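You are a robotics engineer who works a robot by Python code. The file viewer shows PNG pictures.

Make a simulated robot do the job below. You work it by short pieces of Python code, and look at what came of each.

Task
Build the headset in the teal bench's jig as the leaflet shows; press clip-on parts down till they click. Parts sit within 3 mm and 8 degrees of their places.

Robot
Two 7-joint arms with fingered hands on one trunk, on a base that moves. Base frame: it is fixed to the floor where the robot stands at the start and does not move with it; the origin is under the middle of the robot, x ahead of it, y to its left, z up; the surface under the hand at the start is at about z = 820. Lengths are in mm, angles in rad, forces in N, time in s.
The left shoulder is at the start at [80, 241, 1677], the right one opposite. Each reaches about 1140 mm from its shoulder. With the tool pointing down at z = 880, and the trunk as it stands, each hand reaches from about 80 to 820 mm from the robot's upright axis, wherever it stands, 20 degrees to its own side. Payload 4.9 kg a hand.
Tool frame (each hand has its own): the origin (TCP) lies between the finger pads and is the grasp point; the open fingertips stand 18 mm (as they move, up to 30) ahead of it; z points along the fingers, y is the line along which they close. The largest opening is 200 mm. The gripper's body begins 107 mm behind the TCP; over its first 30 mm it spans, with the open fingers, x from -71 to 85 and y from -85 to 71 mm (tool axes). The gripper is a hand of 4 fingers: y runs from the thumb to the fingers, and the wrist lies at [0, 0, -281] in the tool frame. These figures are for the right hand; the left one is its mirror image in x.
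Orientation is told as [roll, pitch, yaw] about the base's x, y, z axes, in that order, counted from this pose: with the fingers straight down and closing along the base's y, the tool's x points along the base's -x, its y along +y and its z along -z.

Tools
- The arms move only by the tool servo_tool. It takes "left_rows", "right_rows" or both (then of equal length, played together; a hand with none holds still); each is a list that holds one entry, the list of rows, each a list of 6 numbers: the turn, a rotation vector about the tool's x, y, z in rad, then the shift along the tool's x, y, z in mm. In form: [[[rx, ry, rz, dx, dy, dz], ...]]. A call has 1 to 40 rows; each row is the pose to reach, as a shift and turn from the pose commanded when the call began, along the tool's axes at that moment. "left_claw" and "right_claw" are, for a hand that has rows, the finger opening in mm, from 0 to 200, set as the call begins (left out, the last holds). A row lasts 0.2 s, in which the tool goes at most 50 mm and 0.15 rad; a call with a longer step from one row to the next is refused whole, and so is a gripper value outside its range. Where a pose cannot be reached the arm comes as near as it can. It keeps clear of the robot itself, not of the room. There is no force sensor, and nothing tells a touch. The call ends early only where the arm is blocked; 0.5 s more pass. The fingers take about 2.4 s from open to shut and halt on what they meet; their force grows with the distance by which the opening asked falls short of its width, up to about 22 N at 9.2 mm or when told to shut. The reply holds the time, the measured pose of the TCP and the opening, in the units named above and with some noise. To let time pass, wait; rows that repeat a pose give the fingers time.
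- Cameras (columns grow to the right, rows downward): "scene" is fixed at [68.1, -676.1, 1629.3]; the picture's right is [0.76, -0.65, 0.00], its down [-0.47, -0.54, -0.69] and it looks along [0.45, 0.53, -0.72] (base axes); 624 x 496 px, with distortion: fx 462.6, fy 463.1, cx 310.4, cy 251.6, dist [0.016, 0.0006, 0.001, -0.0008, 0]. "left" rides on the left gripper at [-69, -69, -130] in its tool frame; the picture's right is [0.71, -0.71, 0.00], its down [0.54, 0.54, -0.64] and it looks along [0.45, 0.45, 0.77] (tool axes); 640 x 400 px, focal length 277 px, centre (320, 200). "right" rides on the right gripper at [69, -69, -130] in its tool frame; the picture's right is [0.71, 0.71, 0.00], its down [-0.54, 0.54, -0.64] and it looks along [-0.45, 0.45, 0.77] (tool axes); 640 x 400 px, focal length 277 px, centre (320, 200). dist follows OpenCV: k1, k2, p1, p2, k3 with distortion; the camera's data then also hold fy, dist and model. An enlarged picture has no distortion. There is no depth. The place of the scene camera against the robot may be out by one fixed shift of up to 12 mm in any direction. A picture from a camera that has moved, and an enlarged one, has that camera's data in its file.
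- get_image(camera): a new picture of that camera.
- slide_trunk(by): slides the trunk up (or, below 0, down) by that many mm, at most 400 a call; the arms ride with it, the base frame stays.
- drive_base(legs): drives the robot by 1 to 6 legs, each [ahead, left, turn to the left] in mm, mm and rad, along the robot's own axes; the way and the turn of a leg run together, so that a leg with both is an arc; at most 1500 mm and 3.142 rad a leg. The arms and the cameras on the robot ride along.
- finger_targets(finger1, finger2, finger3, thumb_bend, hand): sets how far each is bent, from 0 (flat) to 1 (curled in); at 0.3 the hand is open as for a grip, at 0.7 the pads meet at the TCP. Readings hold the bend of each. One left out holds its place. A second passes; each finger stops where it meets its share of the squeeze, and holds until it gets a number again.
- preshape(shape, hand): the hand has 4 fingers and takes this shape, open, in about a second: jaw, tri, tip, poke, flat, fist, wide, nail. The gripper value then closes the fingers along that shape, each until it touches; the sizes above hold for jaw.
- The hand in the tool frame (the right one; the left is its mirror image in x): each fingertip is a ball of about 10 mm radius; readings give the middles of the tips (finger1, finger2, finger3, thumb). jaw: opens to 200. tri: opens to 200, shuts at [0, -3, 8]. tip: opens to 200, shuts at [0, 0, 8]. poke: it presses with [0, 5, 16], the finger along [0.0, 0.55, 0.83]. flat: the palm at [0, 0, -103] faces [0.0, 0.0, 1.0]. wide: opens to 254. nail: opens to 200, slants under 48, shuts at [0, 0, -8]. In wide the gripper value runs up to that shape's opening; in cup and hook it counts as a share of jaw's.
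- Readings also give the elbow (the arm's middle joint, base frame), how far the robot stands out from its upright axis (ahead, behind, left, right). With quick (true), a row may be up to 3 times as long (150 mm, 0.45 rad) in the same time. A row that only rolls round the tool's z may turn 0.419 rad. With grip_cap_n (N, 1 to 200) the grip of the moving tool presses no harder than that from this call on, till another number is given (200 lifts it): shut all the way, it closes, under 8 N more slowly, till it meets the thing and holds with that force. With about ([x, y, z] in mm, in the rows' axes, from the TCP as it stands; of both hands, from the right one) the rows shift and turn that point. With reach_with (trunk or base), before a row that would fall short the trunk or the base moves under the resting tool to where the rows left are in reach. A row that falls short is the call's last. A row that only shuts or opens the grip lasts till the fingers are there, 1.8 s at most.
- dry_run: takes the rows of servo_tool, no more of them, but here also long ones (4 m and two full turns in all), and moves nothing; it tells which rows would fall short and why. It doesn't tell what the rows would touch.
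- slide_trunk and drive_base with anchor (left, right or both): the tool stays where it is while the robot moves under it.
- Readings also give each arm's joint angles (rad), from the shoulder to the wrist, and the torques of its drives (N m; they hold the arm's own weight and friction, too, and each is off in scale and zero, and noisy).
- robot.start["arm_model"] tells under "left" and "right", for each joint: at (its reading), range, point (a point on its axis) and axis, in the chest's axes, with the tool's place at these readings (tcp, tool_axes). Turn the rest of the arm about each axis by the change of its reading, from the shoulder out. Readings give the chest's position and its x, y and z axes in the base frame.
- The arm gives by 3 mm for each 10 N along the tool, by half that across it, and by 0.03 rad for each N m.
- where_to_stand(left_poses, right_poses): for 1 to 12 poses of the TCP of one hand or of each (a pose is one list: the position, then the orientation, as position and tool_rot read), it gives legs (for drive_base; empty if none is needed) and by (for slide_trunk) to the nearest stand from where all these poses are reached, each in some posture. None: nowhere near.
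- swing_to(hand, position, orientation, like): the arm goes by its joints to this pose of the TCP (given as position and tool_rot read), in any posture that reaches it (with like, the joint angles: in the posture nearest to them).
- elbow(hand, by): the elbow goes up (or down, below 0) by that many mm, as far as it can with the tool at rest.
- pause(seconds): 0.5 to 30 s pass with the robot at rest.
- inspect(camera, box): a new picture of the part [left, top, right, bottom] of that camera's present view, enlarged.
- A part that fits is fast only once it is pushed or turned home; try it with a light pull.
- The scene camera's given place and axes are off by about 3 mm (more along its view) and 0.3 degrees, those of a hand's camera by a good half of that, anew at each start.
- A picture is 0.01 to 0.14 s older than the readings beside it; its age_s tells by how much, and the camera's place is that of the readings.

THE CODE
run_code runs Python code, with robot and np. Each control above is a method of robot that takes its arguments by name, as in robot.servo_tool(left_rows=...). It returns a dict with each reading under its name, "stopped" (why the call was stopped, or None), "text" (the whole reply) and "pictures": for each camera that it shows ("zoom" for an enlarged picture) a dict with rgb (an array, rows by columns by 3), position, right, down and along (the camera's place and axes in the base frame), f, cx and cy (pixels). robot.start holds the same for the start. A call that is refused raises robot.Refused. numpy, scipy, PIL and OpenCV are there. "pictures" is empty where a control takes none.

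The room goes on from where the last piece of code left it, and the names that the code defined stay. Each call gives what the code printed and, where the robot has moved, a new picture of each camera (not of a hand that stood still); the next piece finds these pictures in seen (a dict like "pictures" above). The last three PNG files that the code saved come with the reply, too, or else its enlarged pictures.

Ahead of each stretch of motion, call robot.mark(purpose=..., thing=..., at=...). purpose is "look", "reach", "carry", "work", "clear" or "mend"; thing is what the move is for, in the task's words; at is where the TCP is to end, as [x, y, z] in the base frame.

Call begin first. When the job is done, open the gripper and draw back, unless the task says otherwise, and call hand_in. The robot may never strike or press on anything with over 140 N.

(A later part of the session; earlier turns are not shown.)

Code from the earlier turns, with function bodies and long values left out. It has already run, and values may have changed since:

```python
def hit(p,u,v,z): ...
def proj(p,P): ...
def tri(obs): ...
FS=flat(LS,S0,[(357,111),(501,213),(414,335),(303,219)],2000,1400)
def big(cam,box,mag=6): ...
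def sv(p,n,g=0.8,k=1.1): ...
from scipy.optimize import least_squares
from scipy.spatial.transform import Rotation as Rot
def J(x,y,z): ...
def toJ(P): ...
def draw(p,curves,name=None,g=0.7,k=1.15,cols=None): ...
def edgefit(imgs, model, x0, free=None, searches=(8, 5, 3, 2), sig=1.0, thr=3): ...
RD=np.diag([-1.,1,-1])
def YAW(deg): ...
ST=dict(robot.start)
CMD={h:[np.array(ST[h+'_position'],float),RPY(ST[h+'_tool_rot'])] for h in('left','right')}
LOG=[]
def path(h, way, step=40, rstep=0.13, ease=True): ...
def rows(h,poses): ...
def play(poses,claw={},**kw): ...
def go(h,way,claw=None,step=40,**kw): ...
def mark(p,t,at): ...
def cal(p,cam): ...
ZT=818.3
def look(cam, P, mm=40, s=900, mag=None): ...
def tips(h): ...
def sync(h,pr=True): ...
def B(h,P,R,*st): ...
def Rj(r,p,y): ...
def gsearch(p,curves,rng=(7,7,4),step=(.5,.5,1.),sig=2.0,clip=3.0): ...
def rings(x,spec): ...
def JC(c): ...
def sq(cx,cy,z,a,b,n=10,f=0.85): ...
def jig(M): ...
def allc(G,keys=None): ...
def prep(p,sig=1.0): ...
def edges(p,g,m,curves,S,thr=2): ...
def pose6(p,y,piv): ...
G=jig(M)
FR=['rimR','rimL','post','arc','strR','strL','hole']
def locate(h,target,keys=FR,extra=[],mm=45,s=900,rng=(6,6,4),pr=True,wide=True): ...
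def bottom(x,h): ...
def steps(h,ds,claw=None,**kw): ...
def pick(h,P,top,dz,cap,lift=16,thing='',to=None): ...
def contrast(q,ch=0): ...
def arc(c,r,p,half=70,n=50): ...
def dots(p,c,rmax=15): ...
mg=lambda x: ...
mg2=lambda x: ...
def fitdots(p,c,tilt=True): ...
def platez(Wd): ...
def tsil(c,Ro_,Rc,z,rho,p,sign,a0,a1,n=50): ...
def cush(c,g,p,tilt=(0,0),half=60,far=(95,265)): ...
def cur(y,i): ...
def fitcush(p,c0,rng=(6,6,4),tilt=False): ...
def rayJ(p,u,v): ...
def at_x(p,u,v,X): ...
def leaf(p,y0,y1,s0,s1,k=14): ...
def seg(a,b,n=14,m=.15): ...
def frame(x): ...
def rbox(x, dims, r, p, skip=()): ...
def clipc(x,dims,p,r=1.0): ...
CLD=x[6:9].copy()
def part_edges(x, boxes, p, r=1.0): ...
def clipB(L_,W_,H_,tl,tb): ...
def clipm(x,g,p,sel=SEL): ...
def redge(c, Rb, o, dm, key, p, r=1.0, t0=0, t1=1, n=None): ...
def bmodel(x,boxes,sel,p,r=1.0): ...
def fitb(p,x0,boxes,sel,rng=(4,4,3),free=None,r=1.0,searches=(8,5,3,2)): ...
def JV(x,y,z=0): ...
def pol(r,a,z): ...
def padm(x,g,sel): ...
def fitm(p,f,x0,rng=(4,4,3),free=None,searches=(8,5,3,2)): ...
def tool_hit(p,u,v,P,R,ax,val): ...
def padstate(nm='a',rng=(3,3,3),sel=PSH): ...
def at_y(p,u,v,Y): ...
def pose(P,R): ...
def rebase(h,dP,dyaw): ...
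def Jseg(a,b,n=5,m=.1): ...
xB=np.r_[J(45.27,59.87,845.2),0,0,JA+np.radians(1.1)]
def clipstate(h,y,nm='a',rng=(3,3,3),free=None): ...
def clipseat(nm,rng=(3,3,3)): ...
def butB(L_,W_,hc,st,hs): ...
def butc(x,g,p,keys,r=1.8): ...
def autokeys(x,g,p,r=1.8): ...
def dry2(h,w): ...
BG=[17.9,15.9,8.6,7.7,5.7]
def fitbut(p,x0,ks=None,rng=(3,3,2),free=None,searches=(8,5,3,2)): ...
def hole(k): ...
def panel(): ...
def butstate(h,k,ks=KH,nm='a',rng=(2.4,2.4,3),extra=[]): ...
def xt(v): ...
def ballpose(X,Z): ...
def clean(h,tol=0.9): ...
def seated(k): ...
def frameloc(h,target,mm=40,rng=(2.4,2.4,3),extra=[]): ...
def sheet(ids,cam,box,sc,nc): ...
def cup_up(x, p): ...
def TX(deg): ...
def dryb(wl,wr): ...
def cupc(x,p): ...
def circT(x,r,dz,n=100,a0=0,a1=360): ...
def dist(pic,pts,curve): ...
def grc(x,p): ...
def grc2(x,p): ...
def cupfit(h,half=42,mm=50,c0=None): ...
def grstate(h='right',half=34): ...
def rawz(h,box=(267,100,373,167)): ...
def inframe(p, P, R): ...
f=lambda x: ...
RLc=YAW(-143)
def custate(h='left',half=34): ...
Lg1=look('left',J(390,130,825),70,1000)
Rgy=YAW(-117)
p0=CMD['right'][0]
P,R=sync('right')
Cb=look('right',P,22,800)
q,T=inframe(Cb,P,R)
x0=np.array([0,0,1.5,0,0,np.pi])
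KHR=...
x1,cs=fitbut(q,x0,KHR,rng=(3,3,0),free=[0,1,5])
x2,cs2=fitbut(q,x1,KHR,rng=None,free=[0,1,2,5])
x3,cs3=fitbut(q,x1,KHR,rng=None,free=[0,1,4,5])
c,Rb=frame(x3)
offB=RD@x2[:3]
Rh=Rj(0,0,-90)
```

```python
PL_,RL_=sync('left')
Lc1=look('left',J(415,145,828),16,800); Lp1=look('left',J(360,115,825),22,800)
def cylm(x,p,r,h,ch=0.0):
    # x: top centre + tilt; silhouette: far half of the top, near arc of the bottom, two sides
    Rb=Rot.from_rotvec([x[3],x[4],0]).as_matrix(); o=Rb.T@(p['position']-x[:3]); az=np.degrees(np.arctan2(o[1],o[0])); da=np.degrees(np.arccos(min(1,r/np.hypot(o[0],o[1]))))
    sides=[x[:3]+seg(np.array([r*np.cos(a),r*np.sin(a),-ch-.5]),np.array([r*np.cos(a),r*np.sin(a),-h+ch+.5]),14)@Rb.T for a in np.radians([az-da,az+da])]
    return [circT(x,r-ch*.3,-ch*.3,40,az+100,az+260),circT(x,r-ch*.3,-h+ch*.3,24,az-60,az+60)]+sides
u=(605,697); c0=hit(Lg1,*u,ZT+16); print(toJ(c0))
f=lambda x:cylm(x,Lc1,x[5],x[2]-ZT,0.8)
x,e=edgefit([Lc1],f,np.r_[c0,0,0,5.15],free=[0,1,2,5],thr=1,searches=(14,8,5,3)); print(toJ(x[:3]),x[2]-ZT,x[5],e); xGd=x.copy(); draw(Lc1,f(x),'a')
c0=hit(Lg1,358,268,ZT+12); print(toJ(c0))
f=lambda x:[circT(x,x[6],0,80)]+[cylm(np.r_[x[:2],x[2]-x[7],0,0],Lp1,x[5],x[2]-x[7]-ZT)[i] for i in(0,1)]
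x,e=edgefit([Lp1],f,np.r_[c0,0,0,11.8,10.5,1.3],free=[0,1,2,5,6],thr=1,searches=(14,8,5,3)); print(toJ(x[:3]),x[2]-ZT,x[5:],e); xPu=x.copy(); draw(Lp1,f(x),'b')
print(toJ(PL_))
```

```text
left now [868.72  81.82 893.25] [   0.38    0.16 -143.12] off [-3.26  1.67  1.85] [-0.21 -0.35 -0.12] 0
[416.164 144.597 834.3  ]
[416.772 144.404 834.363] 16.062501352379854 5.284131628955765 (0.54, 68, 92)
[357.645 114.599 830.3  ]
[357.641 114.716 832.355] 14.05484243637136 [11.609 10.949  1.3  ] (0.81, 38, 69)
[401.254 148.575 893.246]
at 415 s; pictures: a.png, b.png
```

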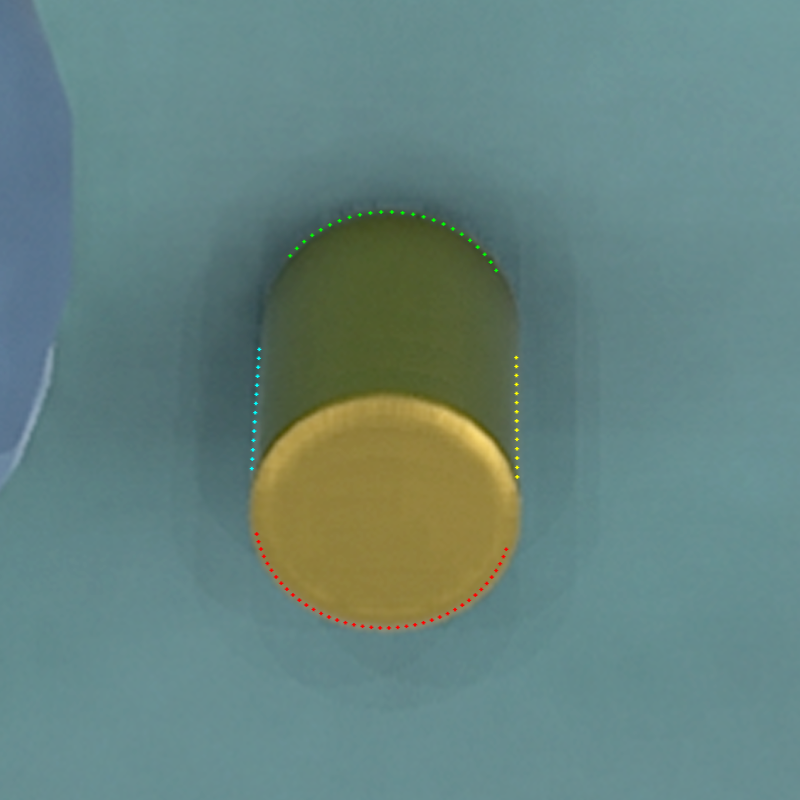

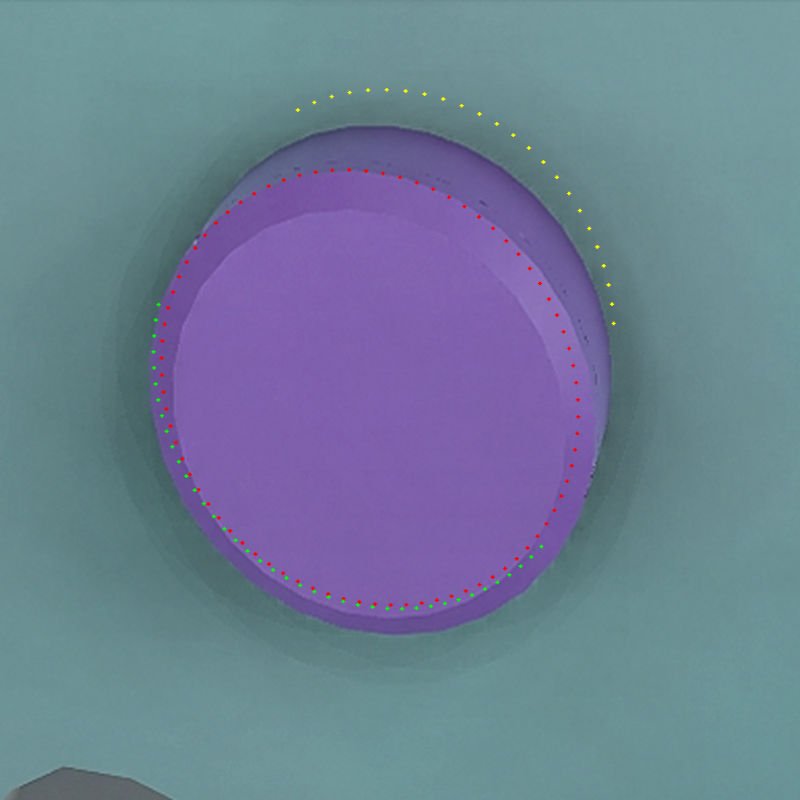

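```python
ptT=[(174,385),(200,275),(270,222),(350,210),(440,232),(520,310),(566,440),(540,545),(470,602),(390,617),(300,592),(215,510)]
ptM=[(150,375),(190,250),(260,187),(350,170),(450,197),(550,290),(598,440),(560,560),(490,615),(400,634),(290,605),(195,515)]
ptB=[(250,172),(310,135),(380,126),(460,143),(540,200),(595,290)]
def ff(y):
    x=np.r_[y[:3],0,0]
    return np.r_[dist(Lp1,ptT,circT(x,y[3],0,2000)),dist(Lp1,ptM,circT(x,y[4],-y[5],2000)),dist(Lp1,ptB,circT(x,y[4]-0.2,ZT+.2-y[2],2000))]
r=least_squares(ff,np.r_[hit(Lp1,370,413,ZT+10),10.3,11.8,1.5],jac='3-point',diff_step=1e-4); y=r.x; print(toJ(y[:3]),y[2]-ZT,y[3:],np.abs(r.fun).mean())
xPu=y.copy()
for nm_ in ('FS','FR','flat','LS','LR','leaf'):
    v=globals()[nm_]; print(nm_,type(v),getattr(v,'shape',None))
```

```text
[359.505 114.179 830.227] 11.926562739215 [10.515 11.986  1.405] 2.140823005776423
FS <class 'numpy.ndarray'> (1400, 2000, 3)
FR <class 'list'> None
flat <class 'function'> None
LS <class 'list'> None
LR <class 'list'> None
leaf <class 'function'> None
at 415 s; pictures: none, as the robot has not moved
```

```python
sv(FS,'a',.9,1.0)
print([getattr(a,'shape',None) for a in FR])
```

```text
[None, None, None, None, None, None, None]
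at 415 s; pictures: a.png
```

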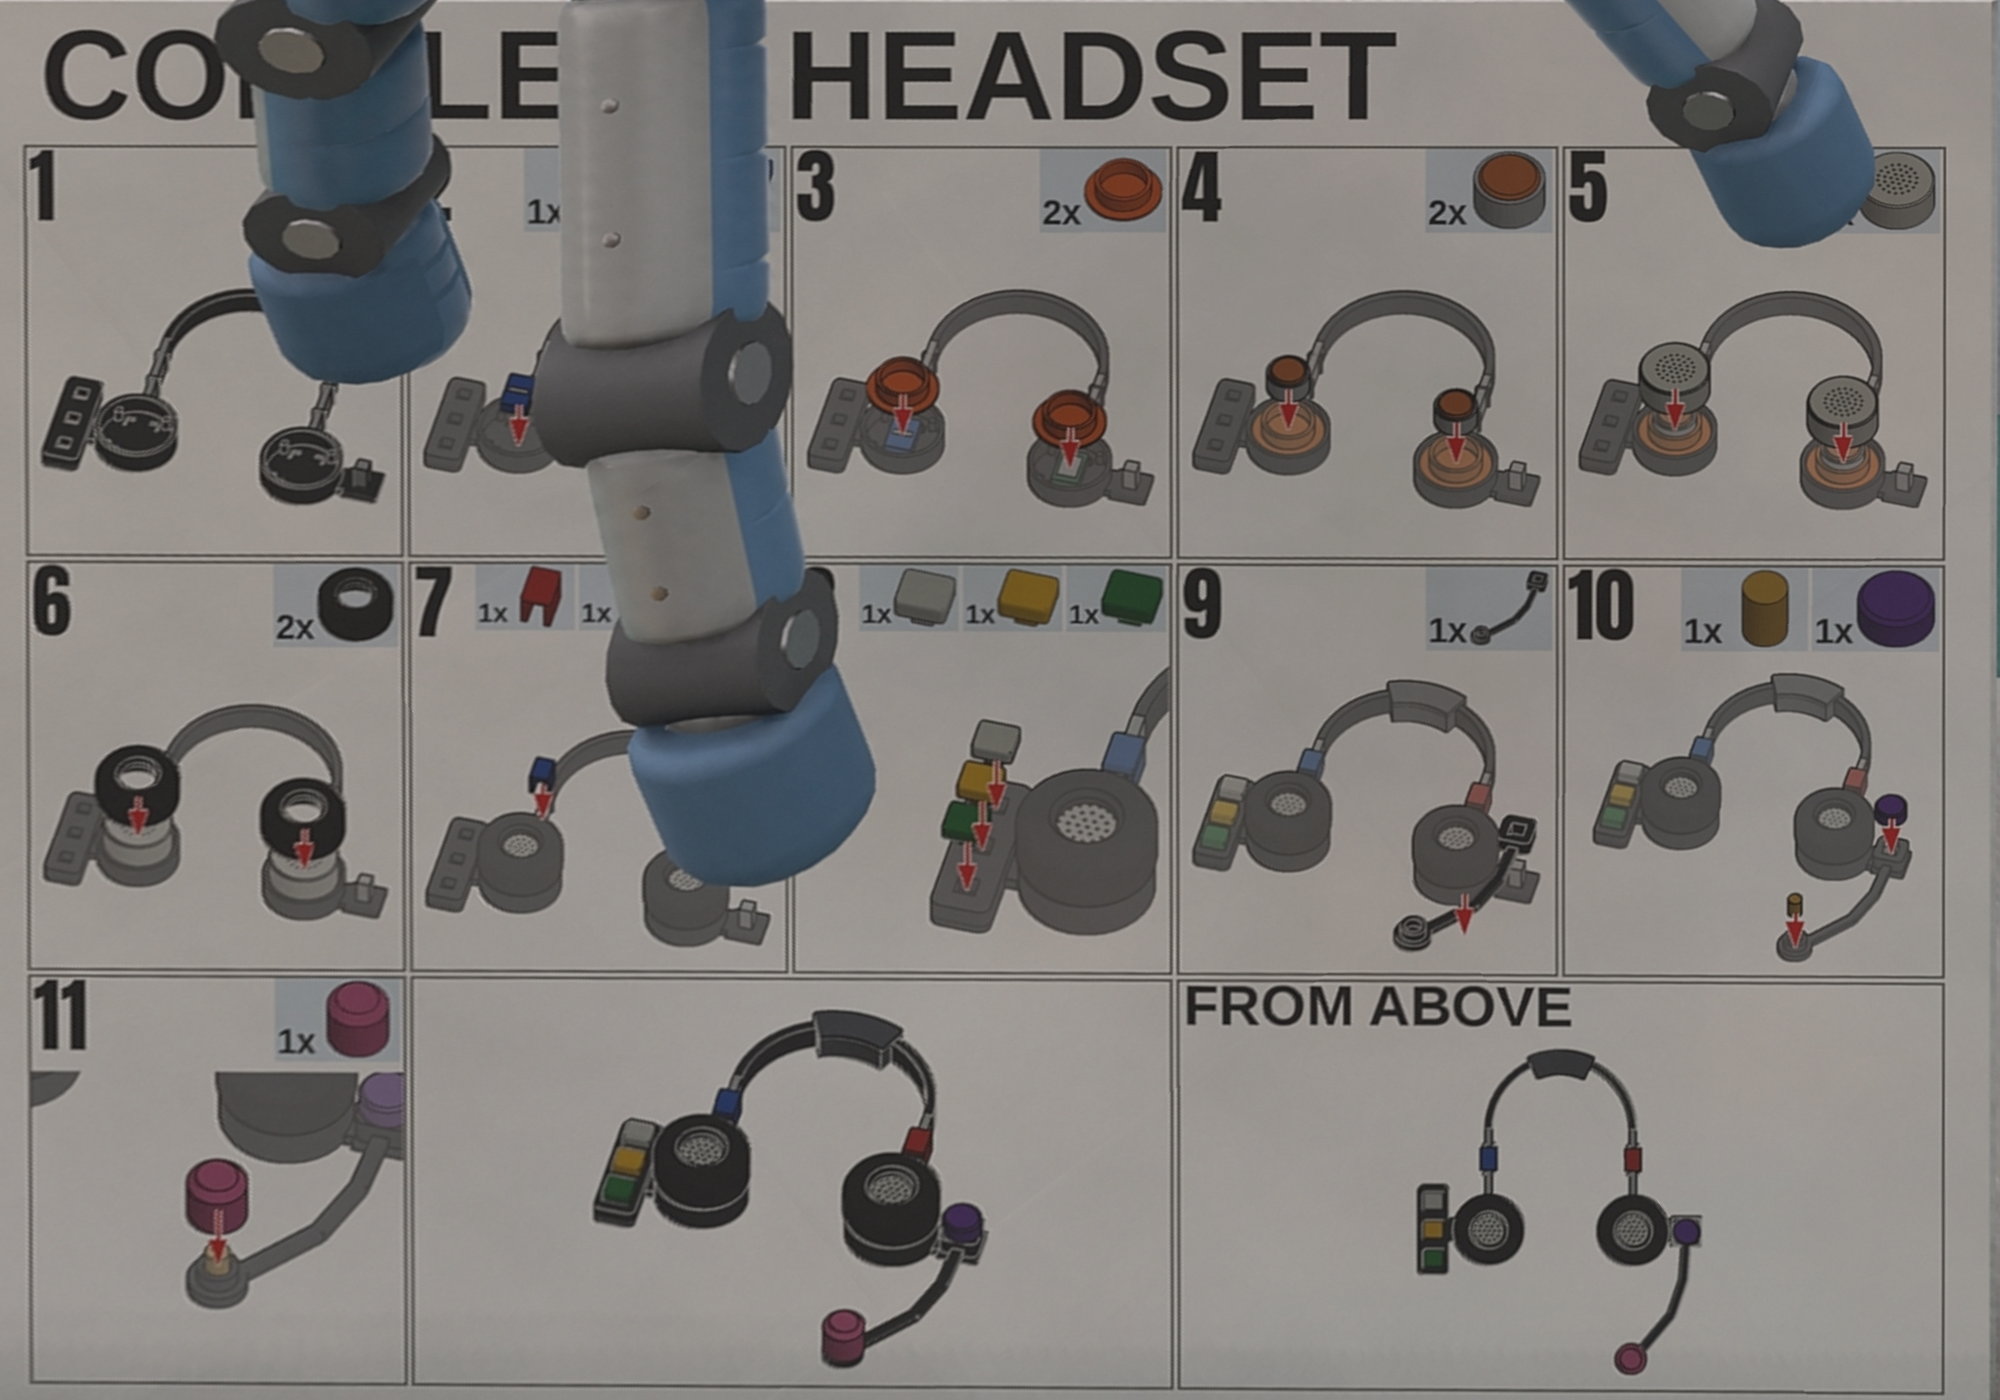

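```python
d=np.r_[xGd[:2]-PL_[:2],0]; tg_=CMD['left'][0]+d; tg_[2]=858
mark('reach','gold capsule',np.r_[xGd[:2],838])
go('left',[(tg_+[0,0,12],RLc,14),(tg_,RLc,12)],claw=30); tips('left')
P,R=sync('left'); Lc2=look('left',xGd[:3],16,800)
f=lambda x:cylm(x,Lc2,5.28,16.06,0.8)
x0=np.r_[xGd[:3],0,0]; d,s=gsearch(Lc2,f(x0),(3,3,3),sig=3)
x,e=edgefit([Lc2],f,x0+np.r_[d,0,0],free=[0,1,2],thr=1,searches=(10,8,5,3)); print(toJ(x[:3]),e,x[:3]-P); draw(Lc2,f(x),'a')
print(tri([Lc1,Lc2],[proj(Lc1,xGd[:3]),proj(Lc2,x[:3])]) if False else '')
```

```text
left t 416.4 pos [884.   75.9 859.6] rot [   0.29    0.06 -143.07] err [-2.8  2.1  1.6] [-0.19 -0.22 -0.07] w 29.6 stop None
left w 29.6 [[-25.5, 0.7, 8.5], [-0.3, 24.6, 8.4], [25.6, -0.3, 7.9], [0.8, -25.5, 8.4]] [0.64, 0.64, 0.64, 0.64]
left now [884.59  74.66 859.25] [   0.4     0.14 -143.25] off [-2.17  0.81  1.25] [-0.24 -0.35 -0.25] 0
[417.077 143.168 835.164] (0.74, 61, 92) [ -0.96   -0.402 -24.087]
at 416 s; pictures: scene, left, a.png
```

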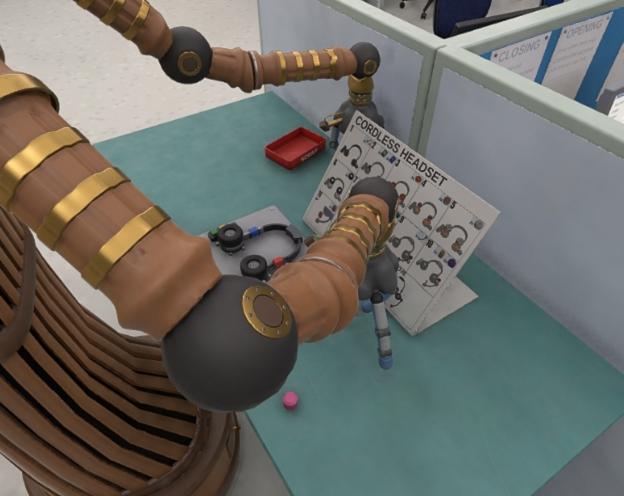

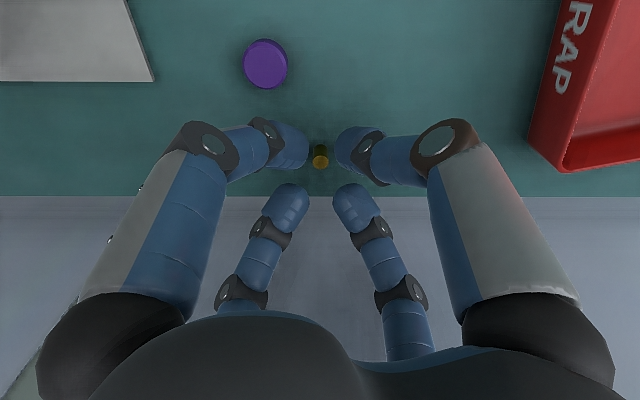

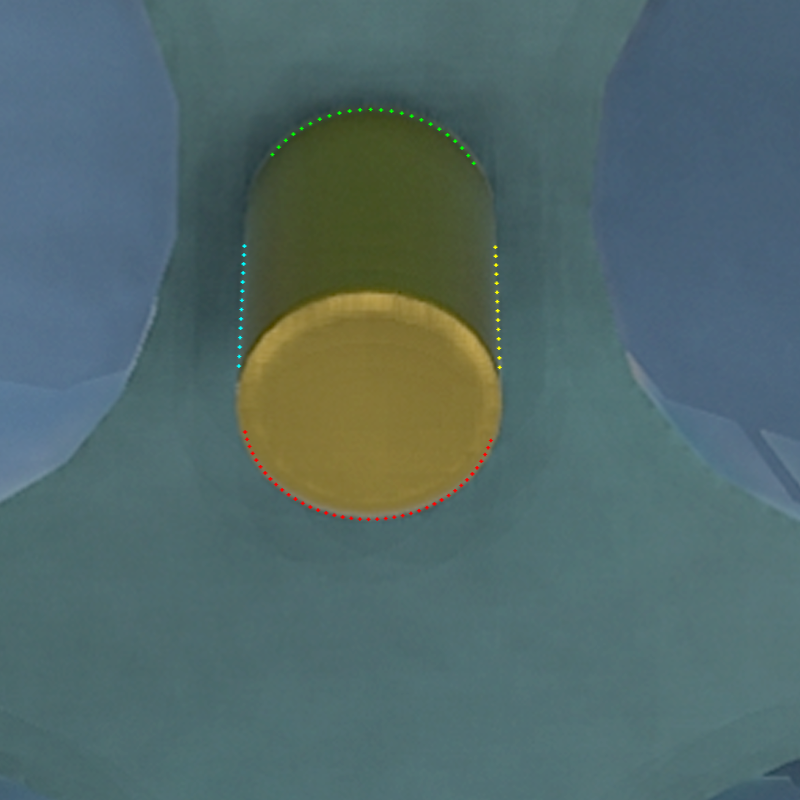

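```python
d=np.r_[x[:2]-P[:2]+JV(-0.3,0,0)[:2],838-CMD['left'][0][2]]; print(d)
steps('left',[d+[0,0,10],d+[0,0,3],d],claw=25); clean('left'); tips('left')
P,R=sync('left'); Lc3=look('left',P+[0,0,-8],18,800)
f=lambda x:cylm(x,Lc3,5.28,16.06,0.8)
x0=np.r_[P+[0,0,-4],0,0]; d,s=gsearch(Lc3,f(x0),(3,3,3),sig=3)
x,e=edgefit([Lc3],f,x0+np.r_[d,0,0],free=[0,1,2],thr=1,searches=(10,8,5,3)); print(toJ(x[:3]),e,x[:3]-P); draw(Lc3,f(x),'a')
```

```text
[ -1.257  -0.36  -20.   ]
left t 417.3 pos [884.2  75.6 839.9] rot [   0.4     0.17 -143.07] err [-1.3  2.1  1.9] [-0.22 -0.38 -0.07] w 23.8 stop None
turn err 0.44 dz 1.9
left w 23.8 [[-22.1, 0.8, 7.9], [0.3, 22.3, 7.3], [22.0, 0.4, 8.0], [-0.6, -21.9, 8.9]] [0.65, 0.65, 0.65, 0.65]
left now [883.46  74.94 839.41] [   0.39    0.11 -143.13] off [-2.04  1.45  1.41] [-0.25 -0.33 -0.13] 0
[415.323 143.867 836.225] (0.42, 75, 92) [-1.471  0.255 -3.187]
at 417 s; pictures: scene, left, a.png
```

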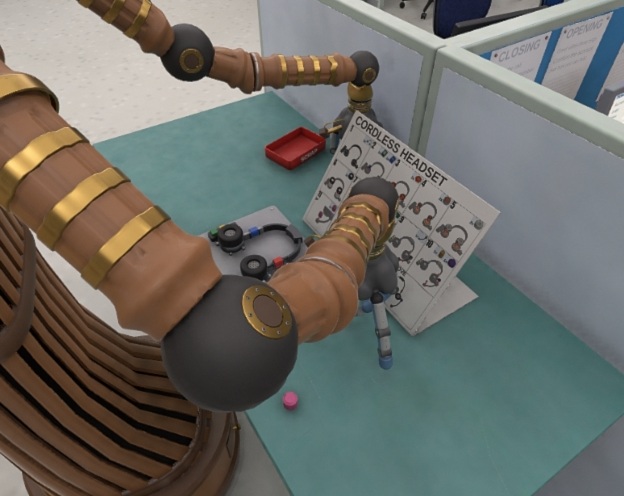

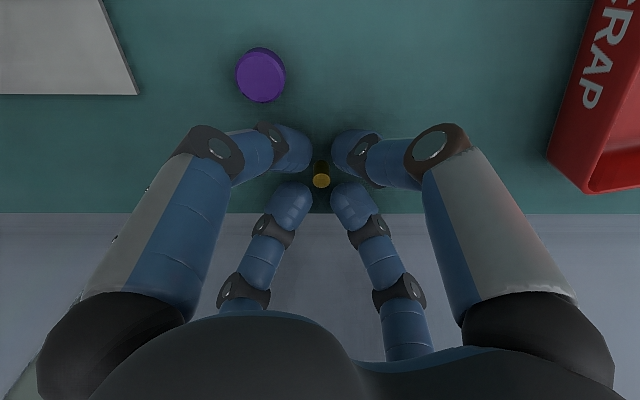

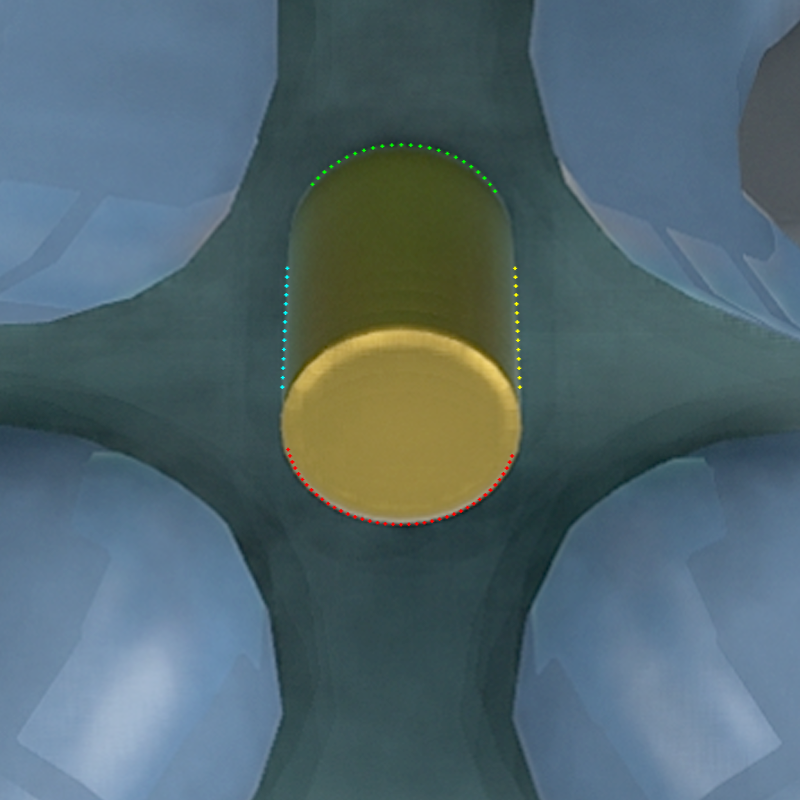

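```python
steps('left',[[-1.1,0.2,0]])
P,R=sync('left'); Lc3=look('left',P+[0,0,-8],18,800)
f=lambda x:cylm(x,Lc3,5.28,16.06,0.8)
x,e=edgefit([Lc3],f,np.r_[P+[-0.4,0,-3.2],0,0],free=[0,1,2],thr=1,searches=(16,10,8,5,3)); print(e,x[:3]-P)
if np.linalg.norm(x[:2]-P[:2])<1.2:
    steps('left',[[0,0,0]],claw=0,grip_cap_n=6); tips('left')
    mark('carry','gold capsule',J(200,300,900))
    steps('left',[[0,0,6],[0,0,15],JV(-6,3,30)]); tips('left')
P,R=sync('left'); Lc3=look('left',P+[0,0,-8],18,800); q,T=inframe(Lc3,P,R); draw(q,cylm(np.array([0,0,-3.2,0,0]),q,5.28,16.06,.8),'a')
```

```text
left t 417.8 pos [882.4  76.1 840.6] rot [   0.4     0.17 -143.07] err [-2.   2.4  2.6] [-0.22 -0.38 -0.07] w 25.9 stop None
left now [882.62  74.65 838.72] [   0.38    0.06 -143.21] off [-1.78  0.96  0.72] [-0.27 -0.27 -0.21] 0
(0.33, 72, 92) [-0.28  -0.29  -2.847]
left t 418.7 pos [882.7  75.6 840.1] rot [   0.4     0.17 -143.07] err [-1.7  1.9  2.1] [-0.22 -0.38 -0.07] w 2.6 stop None
left w 2.6 [[-12.8, 0.5, 10.2], [-0.4, 13.7, 9.8], [12.8, -0.3, 9.3], [0.0, -13.7, 8.6]] [0.68, 0.68, 0.68, 0.69]
left t 419.8 pos [875.8  80.  870.4] rot [   0.46    0.17 -143.12] err [-3.1  2.5  2.4] [-0.26 -0.41 -0.13] w 5.6 stop None
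left w 5.6 [[-12.1, 0.5, 8.1], [-0.7, 13.6, 7.7], [12.2, -0.1, 7.6], [0.5, -12.7, 8.2]] [0.69, 0.69, 0.69, 0.69]
left now [876.41  81.32 869.66] [   0.45    0.1  -143.13] off [-2.47  3.82  1.66] [-0.3  -0.35 -0.13] 0
at 420 s; pictures: scene, left, a.png
```

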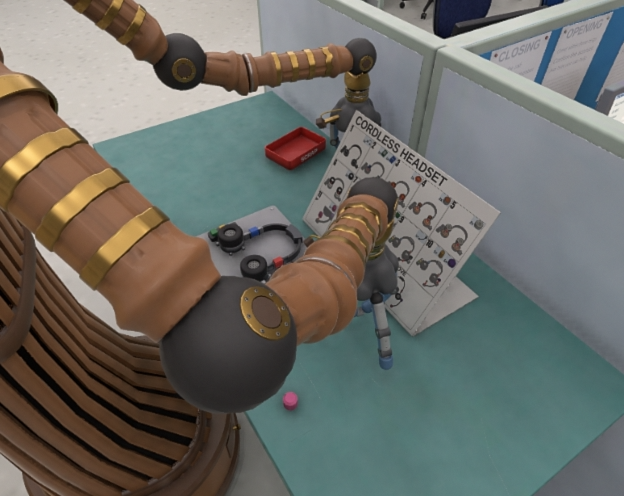

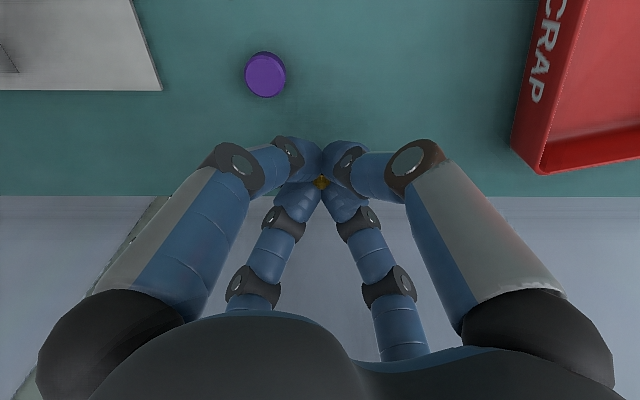

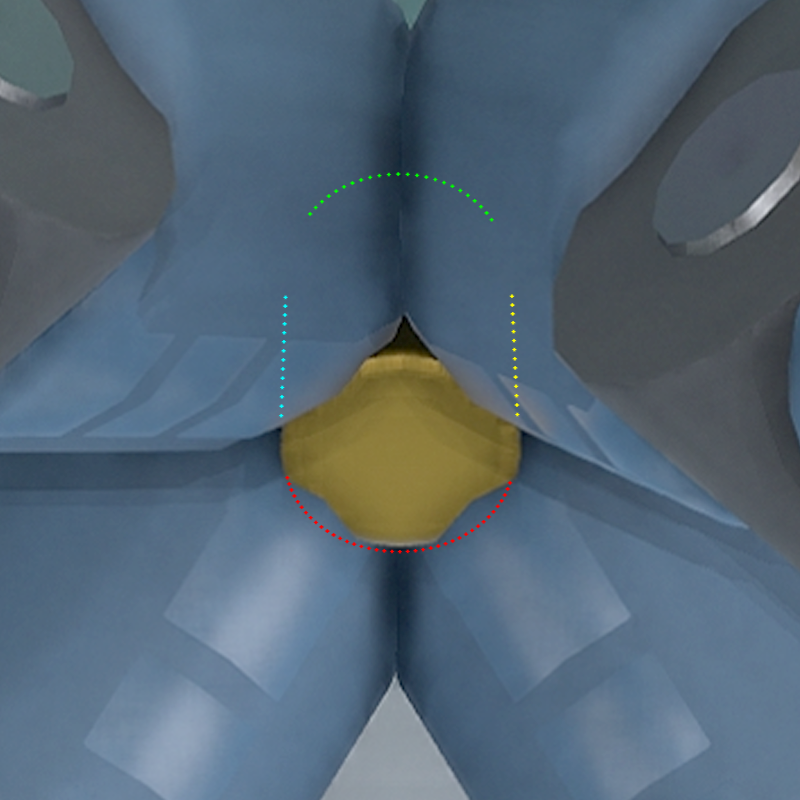

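```python
offK=RD@np.array([-0.2,-0.2,-3.0])
tH=hole(1)+JV(-0.8,0,14.3+5)-Rh@offB
wl=[B('left',J(370,180,905),RLc,25),B('left',J(150,350,915),RLc)]
wr=[B('right',J(72,-245,898),YAW(-103),25),B('right',J(12,70,898),Rh),B('right',tH+[0,0,36],Rh,25),B('right',tH+[0,0,8],Rh,14),B('right',tH,Rh,8)]
pl=path('left',wl); pr=path('right',wr); print(len(pl),len(pr))
r=robot.dry_run(left_rows=rows('left',pl+[pl[-1]]*(len(pr)-len(pl))),right_rows=rows('right',pr)); print(r['text'][:200])
mark('carry','grey button',tH)
play({'left':pl,'right':pr}); tips('right'); tips('left'); print(ST['left_elbow'])
p_=cal(big('right',[120,40,520,300],3),'right'); draw(p_,allc(G,['hole','panel']),'b',.7)
C,x,Wd=butstate('right',1,KHR)
```

```text
10 17
every row is in reach
left fingertips at the last pose, as now bent (base frame): [[639.0, 311.0, 909.0], [657.0, 307.0, 909.0], [659.0, 326.0, 909.0], [641.0, 328.0, 908.0]]
right fingertips at the l
left t 424.3 pos [647.9 317.3 917.5] rot [   0.29    0.   -143.12] err [-2.9  1.8  1.1] [-0.23 -0.17 -0.12] w 5.9 stop None
right t 424.3 pos [473.5  93.1 855.5] rot [ -0.29   0.   -98.15] err [-1.  -0.1  0.7] [ 0.04  0.28 -0.09] w 7.0 stop None
right w 7.0 [[121.4, -0.2, 4.7], [-1.1, 13.5, -7.3], [-120.7, -0.7, 4.0], [0.7, -13.9, -7.6]] [0.22, 0.73, 0.22, 0.63]
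left w 5.9 [[-12.1, 0.5, 8.1], [-0.7, 13.6, 7.7], [12.2, -0.1, 7.6], [0.5, -12.7, 8.2]] [0.69, 0.69, 0.69, 0.69]
[244.9, 349.3, 1099.6]
locate [-1.32  0.5  -1.2 ] [-0.04 -0.38  0.38] close 70/87 wide 187/252 true-cmd [-1.28  0.38 -0.75]
fit [472.44  95.11 855.19] [-0.05 -0.01 82.85] (0.14, 29, 29)
fit [472.57  95.04 855.19] [ 1.24 -0.76 82.46] (0.13, 29, 29)
top [-1.98 -0.2  19.05] tip [-1.96 -0.2   4.75] yaw 90.9 | tilt-fit tip [-2.15 -0.07  4.75] | pred [-1.6  -0.03 19.05]
at 424 s; pictures: scene, right, left, b.png, a.png
```

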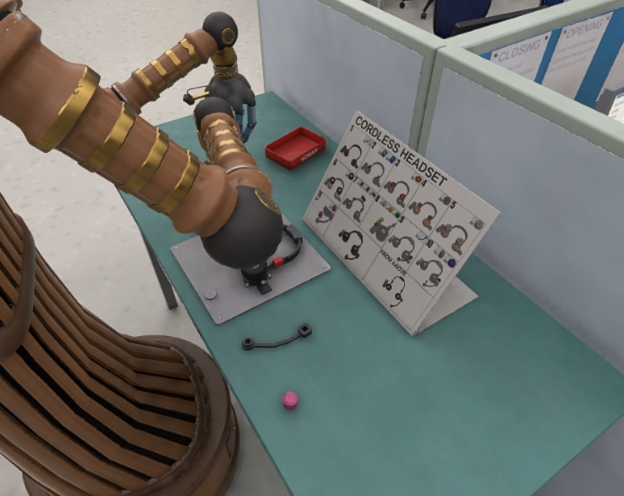

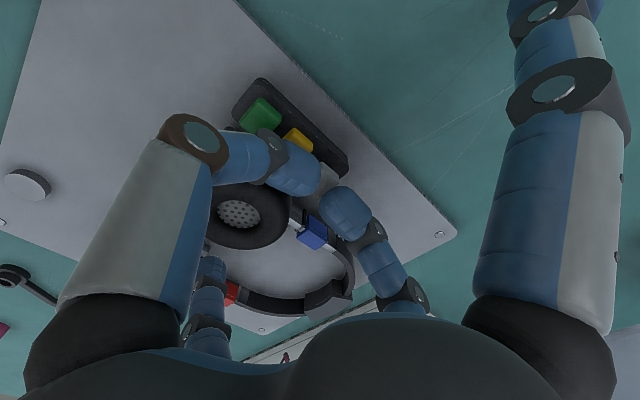

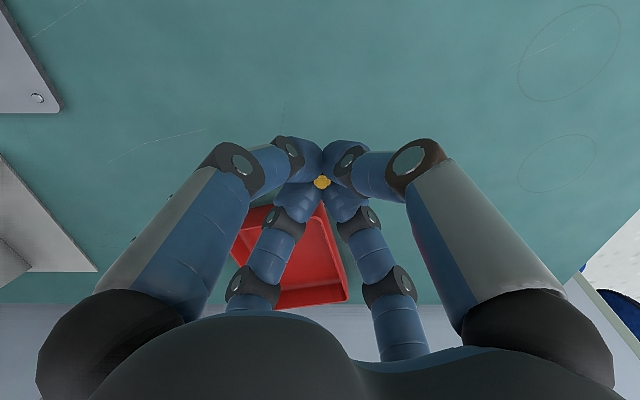

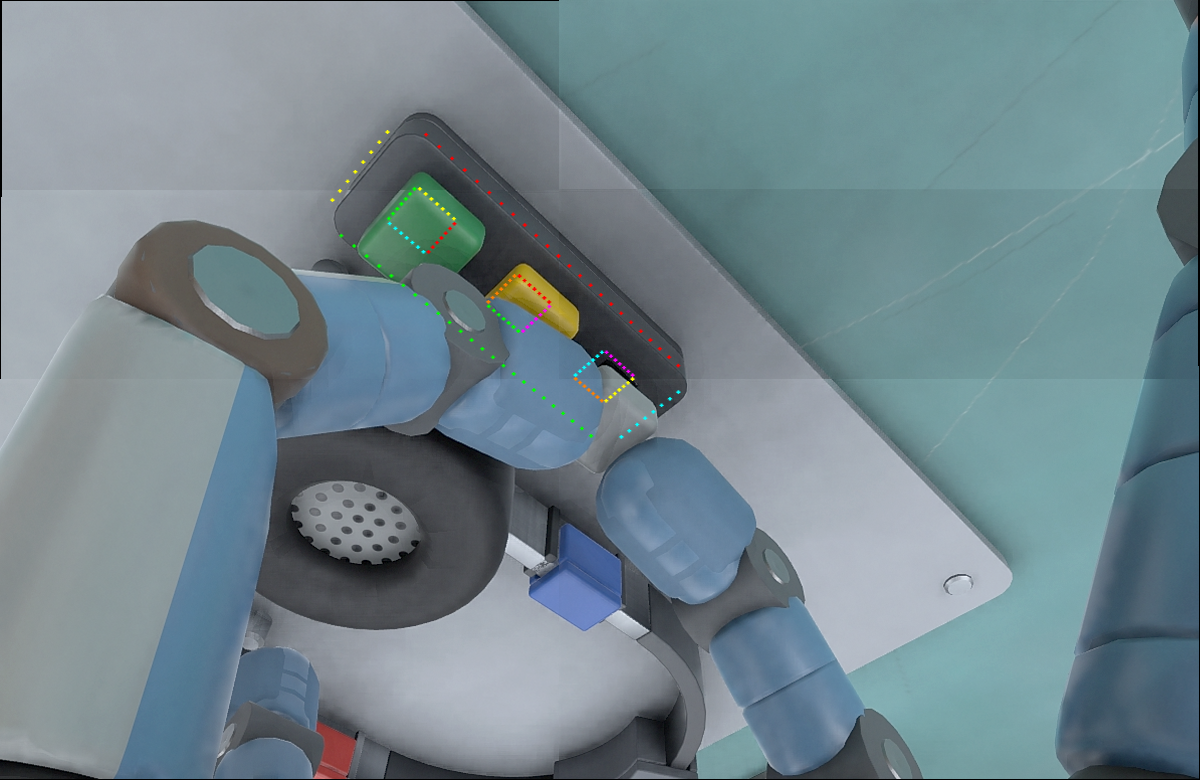

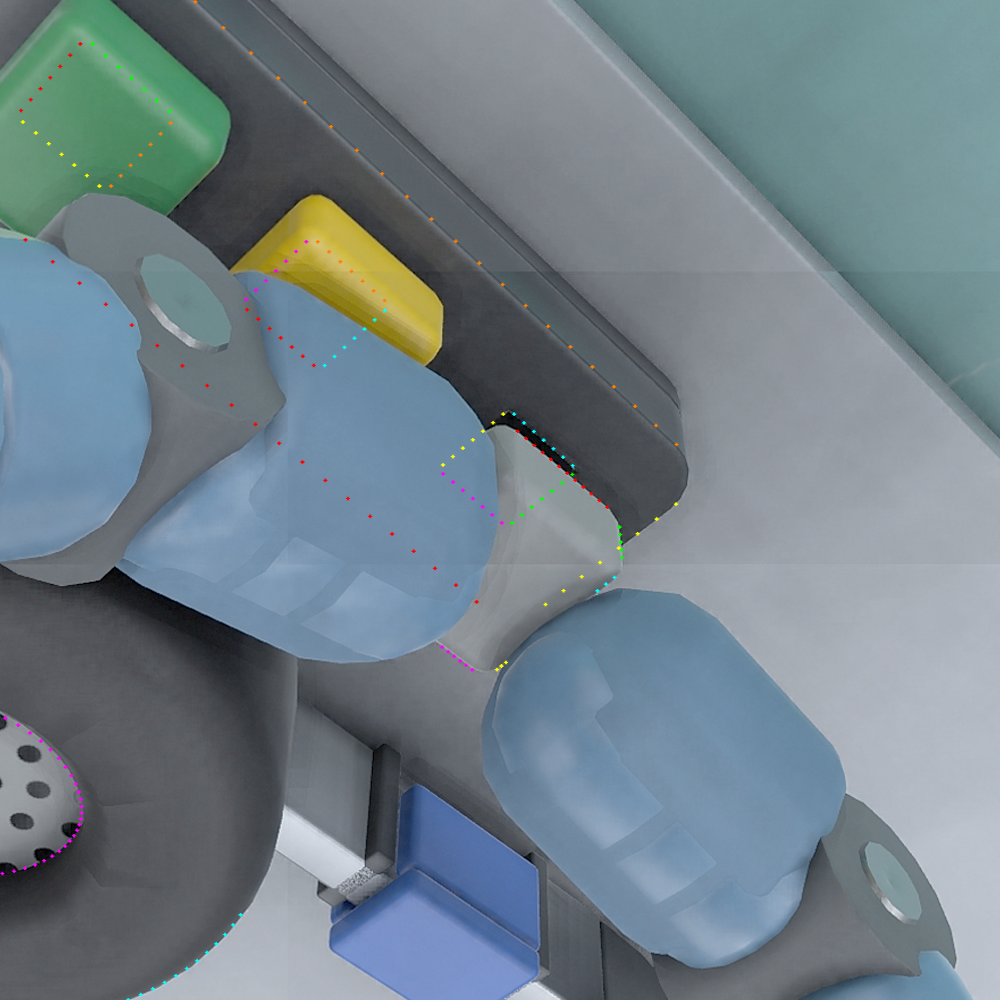

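```python
p0,R0_=CMD['right']; Rh2=Rot.from_euler('z',-0.7,degrees=True).as_matrix()@R0_
play({'right':[(p0+JV(1.4,0.1,-1.3),Rh2),(p0+JV(2.0,0.12,-3.2),Rh2)]})
C,x,Wd=butstate('right',1,KHR)
```

```text
right t 425.0 pos [475.7  93.8 853.6] rot [ -0.4    0.   -98.61] err [-0.8  0.7  2. ] [0.06 0.4  0.15] w 7.1 stop None
locate [-3.1   0.77 -0.26] [-0.03 -0.31  0.27] close 74/85 wide 206/250 true-cmd [-1.2   0.72  0.53]
fit [474.63  95.22 853.27] [ 0.17  0.01 82.06] (0.2, 26, 29)
fit [474.71  95.17 853.27] [ 1.82 -0.63 81.53] (0.15, 29, 29)
top [ 0.17  0.21 17.13] tip [0.13 0.21 2.83] yaw 90.12 | tilt-fit tip [-0.19  0.33  2.84] | pred [ 0.46  0.44 17.13]
at 425 s; pictures: scene, a.png
```

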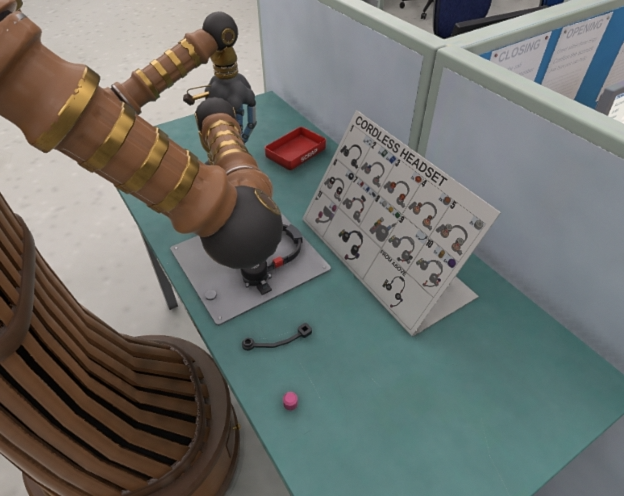

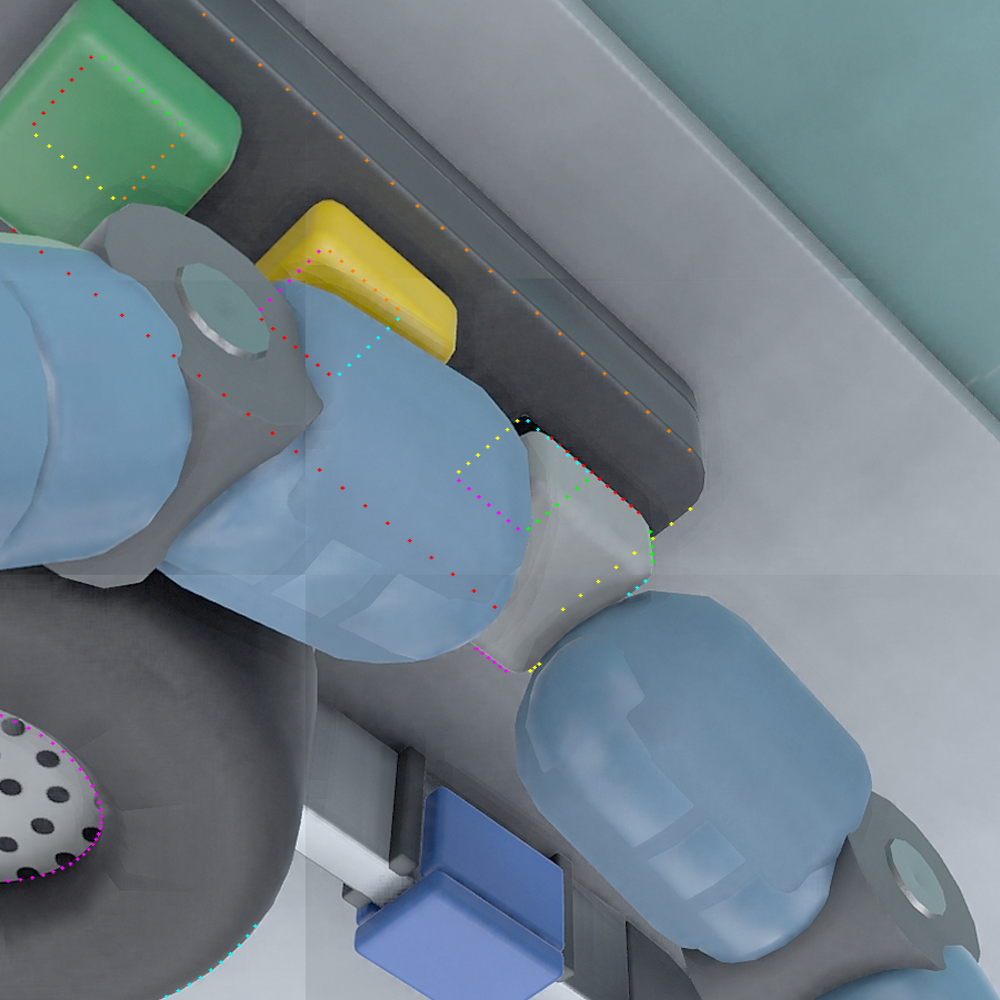

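```python
o=JV(0,-0.2,0)
steps('right',[o+[0,0,-2],o+[0,0,-4],o+[0,0,-5.6]]); tips('right')
C,x,Wd=butstate('right',1,KHR); print(ST['right_joint torques'],LOG[-2]['right_joint torques'])
```

```text
right t 425.7 pos [476.7  95.  851.7] rot [ -0.4    0.   -98.61] err [0.2 2.1 5.7] [0.06 0.4  0.15] w 8.8 stop None
right w 8.8 [[121.4, -0.2, 4.7], [-1.0, 13.8, -7.4], [-120.7, -0.7, 4.0], [0.5, -14.1, -7.3]] [0.22, 0.73, 0.22, 0.63]
locate [-2.58  1.72 -1.97] [-0.01 -0.28  0.42] close 71/80 wide 199/244 true-cmd [-1.7   1.59  4.54]
fit [474.14  95.51 851.69] [ 0.09 -0.1  81.15] (0.22, 29, 29)
fit [474.13  95.61 851.69] [-1.68  1.31 81.94] (0.1, 27, 29)
top [-0.35  0.43 15.55] tip [-0.37  0.46  1.25] yaw 89.21 | tilt-fit tip [0.04 0.2  1.26] | pred [-0.16  1.03 15.55]
[-2.49, 17.29, 9.78, 7.66, -0.02, 0.29, -0.47] [-1.84, 18.32, 11.28, 12.21, 0.4, 0.05, -0.43]
at 426 s; pictures: scene, a.png
```

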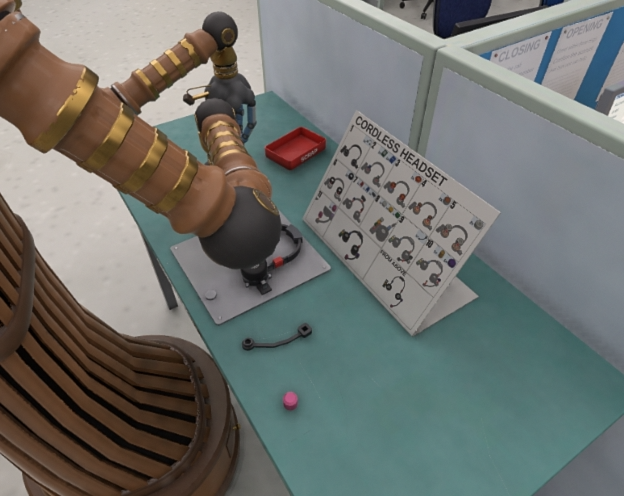

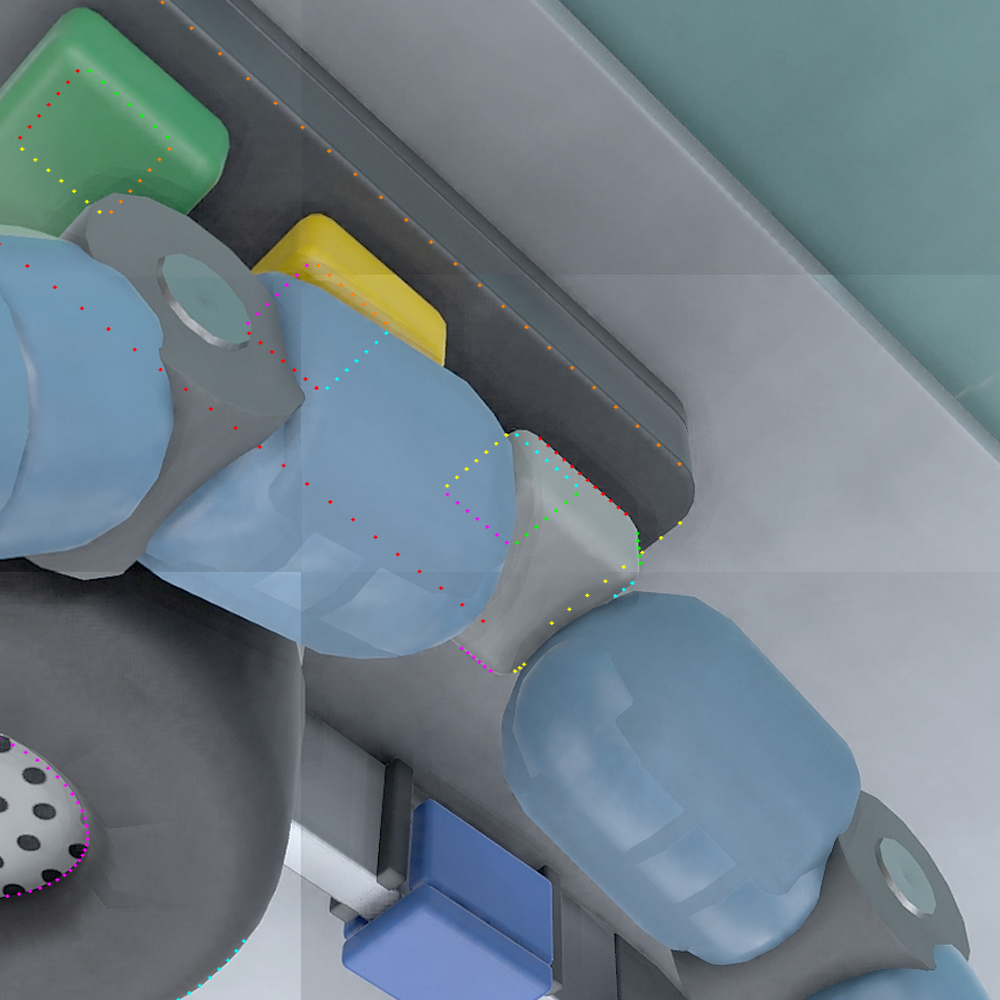

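```python
print([ (toJ(c.mean(0))-toJ(hole(1))).round(2) for c in G['hole'][-4:]])
offB=offB+np.array([0,0,1.25])+np.array([-.66,.66,0]); print(offB)
o=JV(-0.6,0.45,0)
steps('right',[[0,0,3],o+[0,0,4.8]])
C,x,Wd=butstate('right',1,KHR)
```

```text
[array([ 4.66, -0.02, -0.  ]), array([-4.55, -0.02, -0.  ]), array([ 0.05,  4.59, -0.  ]), array([ 0.05, -4.63, -0.  ])]
[0.887 0.088 0.074]
right t 426.5 pos [476.2  93.7 853.2] rot [ -0.4    0.   -98.61] err [0.3 0.3 2.4] [0.06 0.4  0.15] w 7.0 stop None
locate [-0.85  0.88 -1.48] [ 0.11 -0.4   0.23] close 68/84 wide 197/253 true-cmd [-1.19  0.61  0.29]
fit [474.49  94.97 850.98] [-0.04 -0.06 81.03] (0.26, 29, 29)
fit [474.39  95.   850.98] [-1.51  0.25 81.62] (0.34, 28, 29)
top [ 0.07 -0.05 14.84] tip [ 0.08 -0.04  0.54] yaw 89.09 | tilt-fit tip [ 0.35 -0.11  0.54] | pred [ 0.54 -0.08 14.84]
at 426 s; pictures: scene, a.png
```

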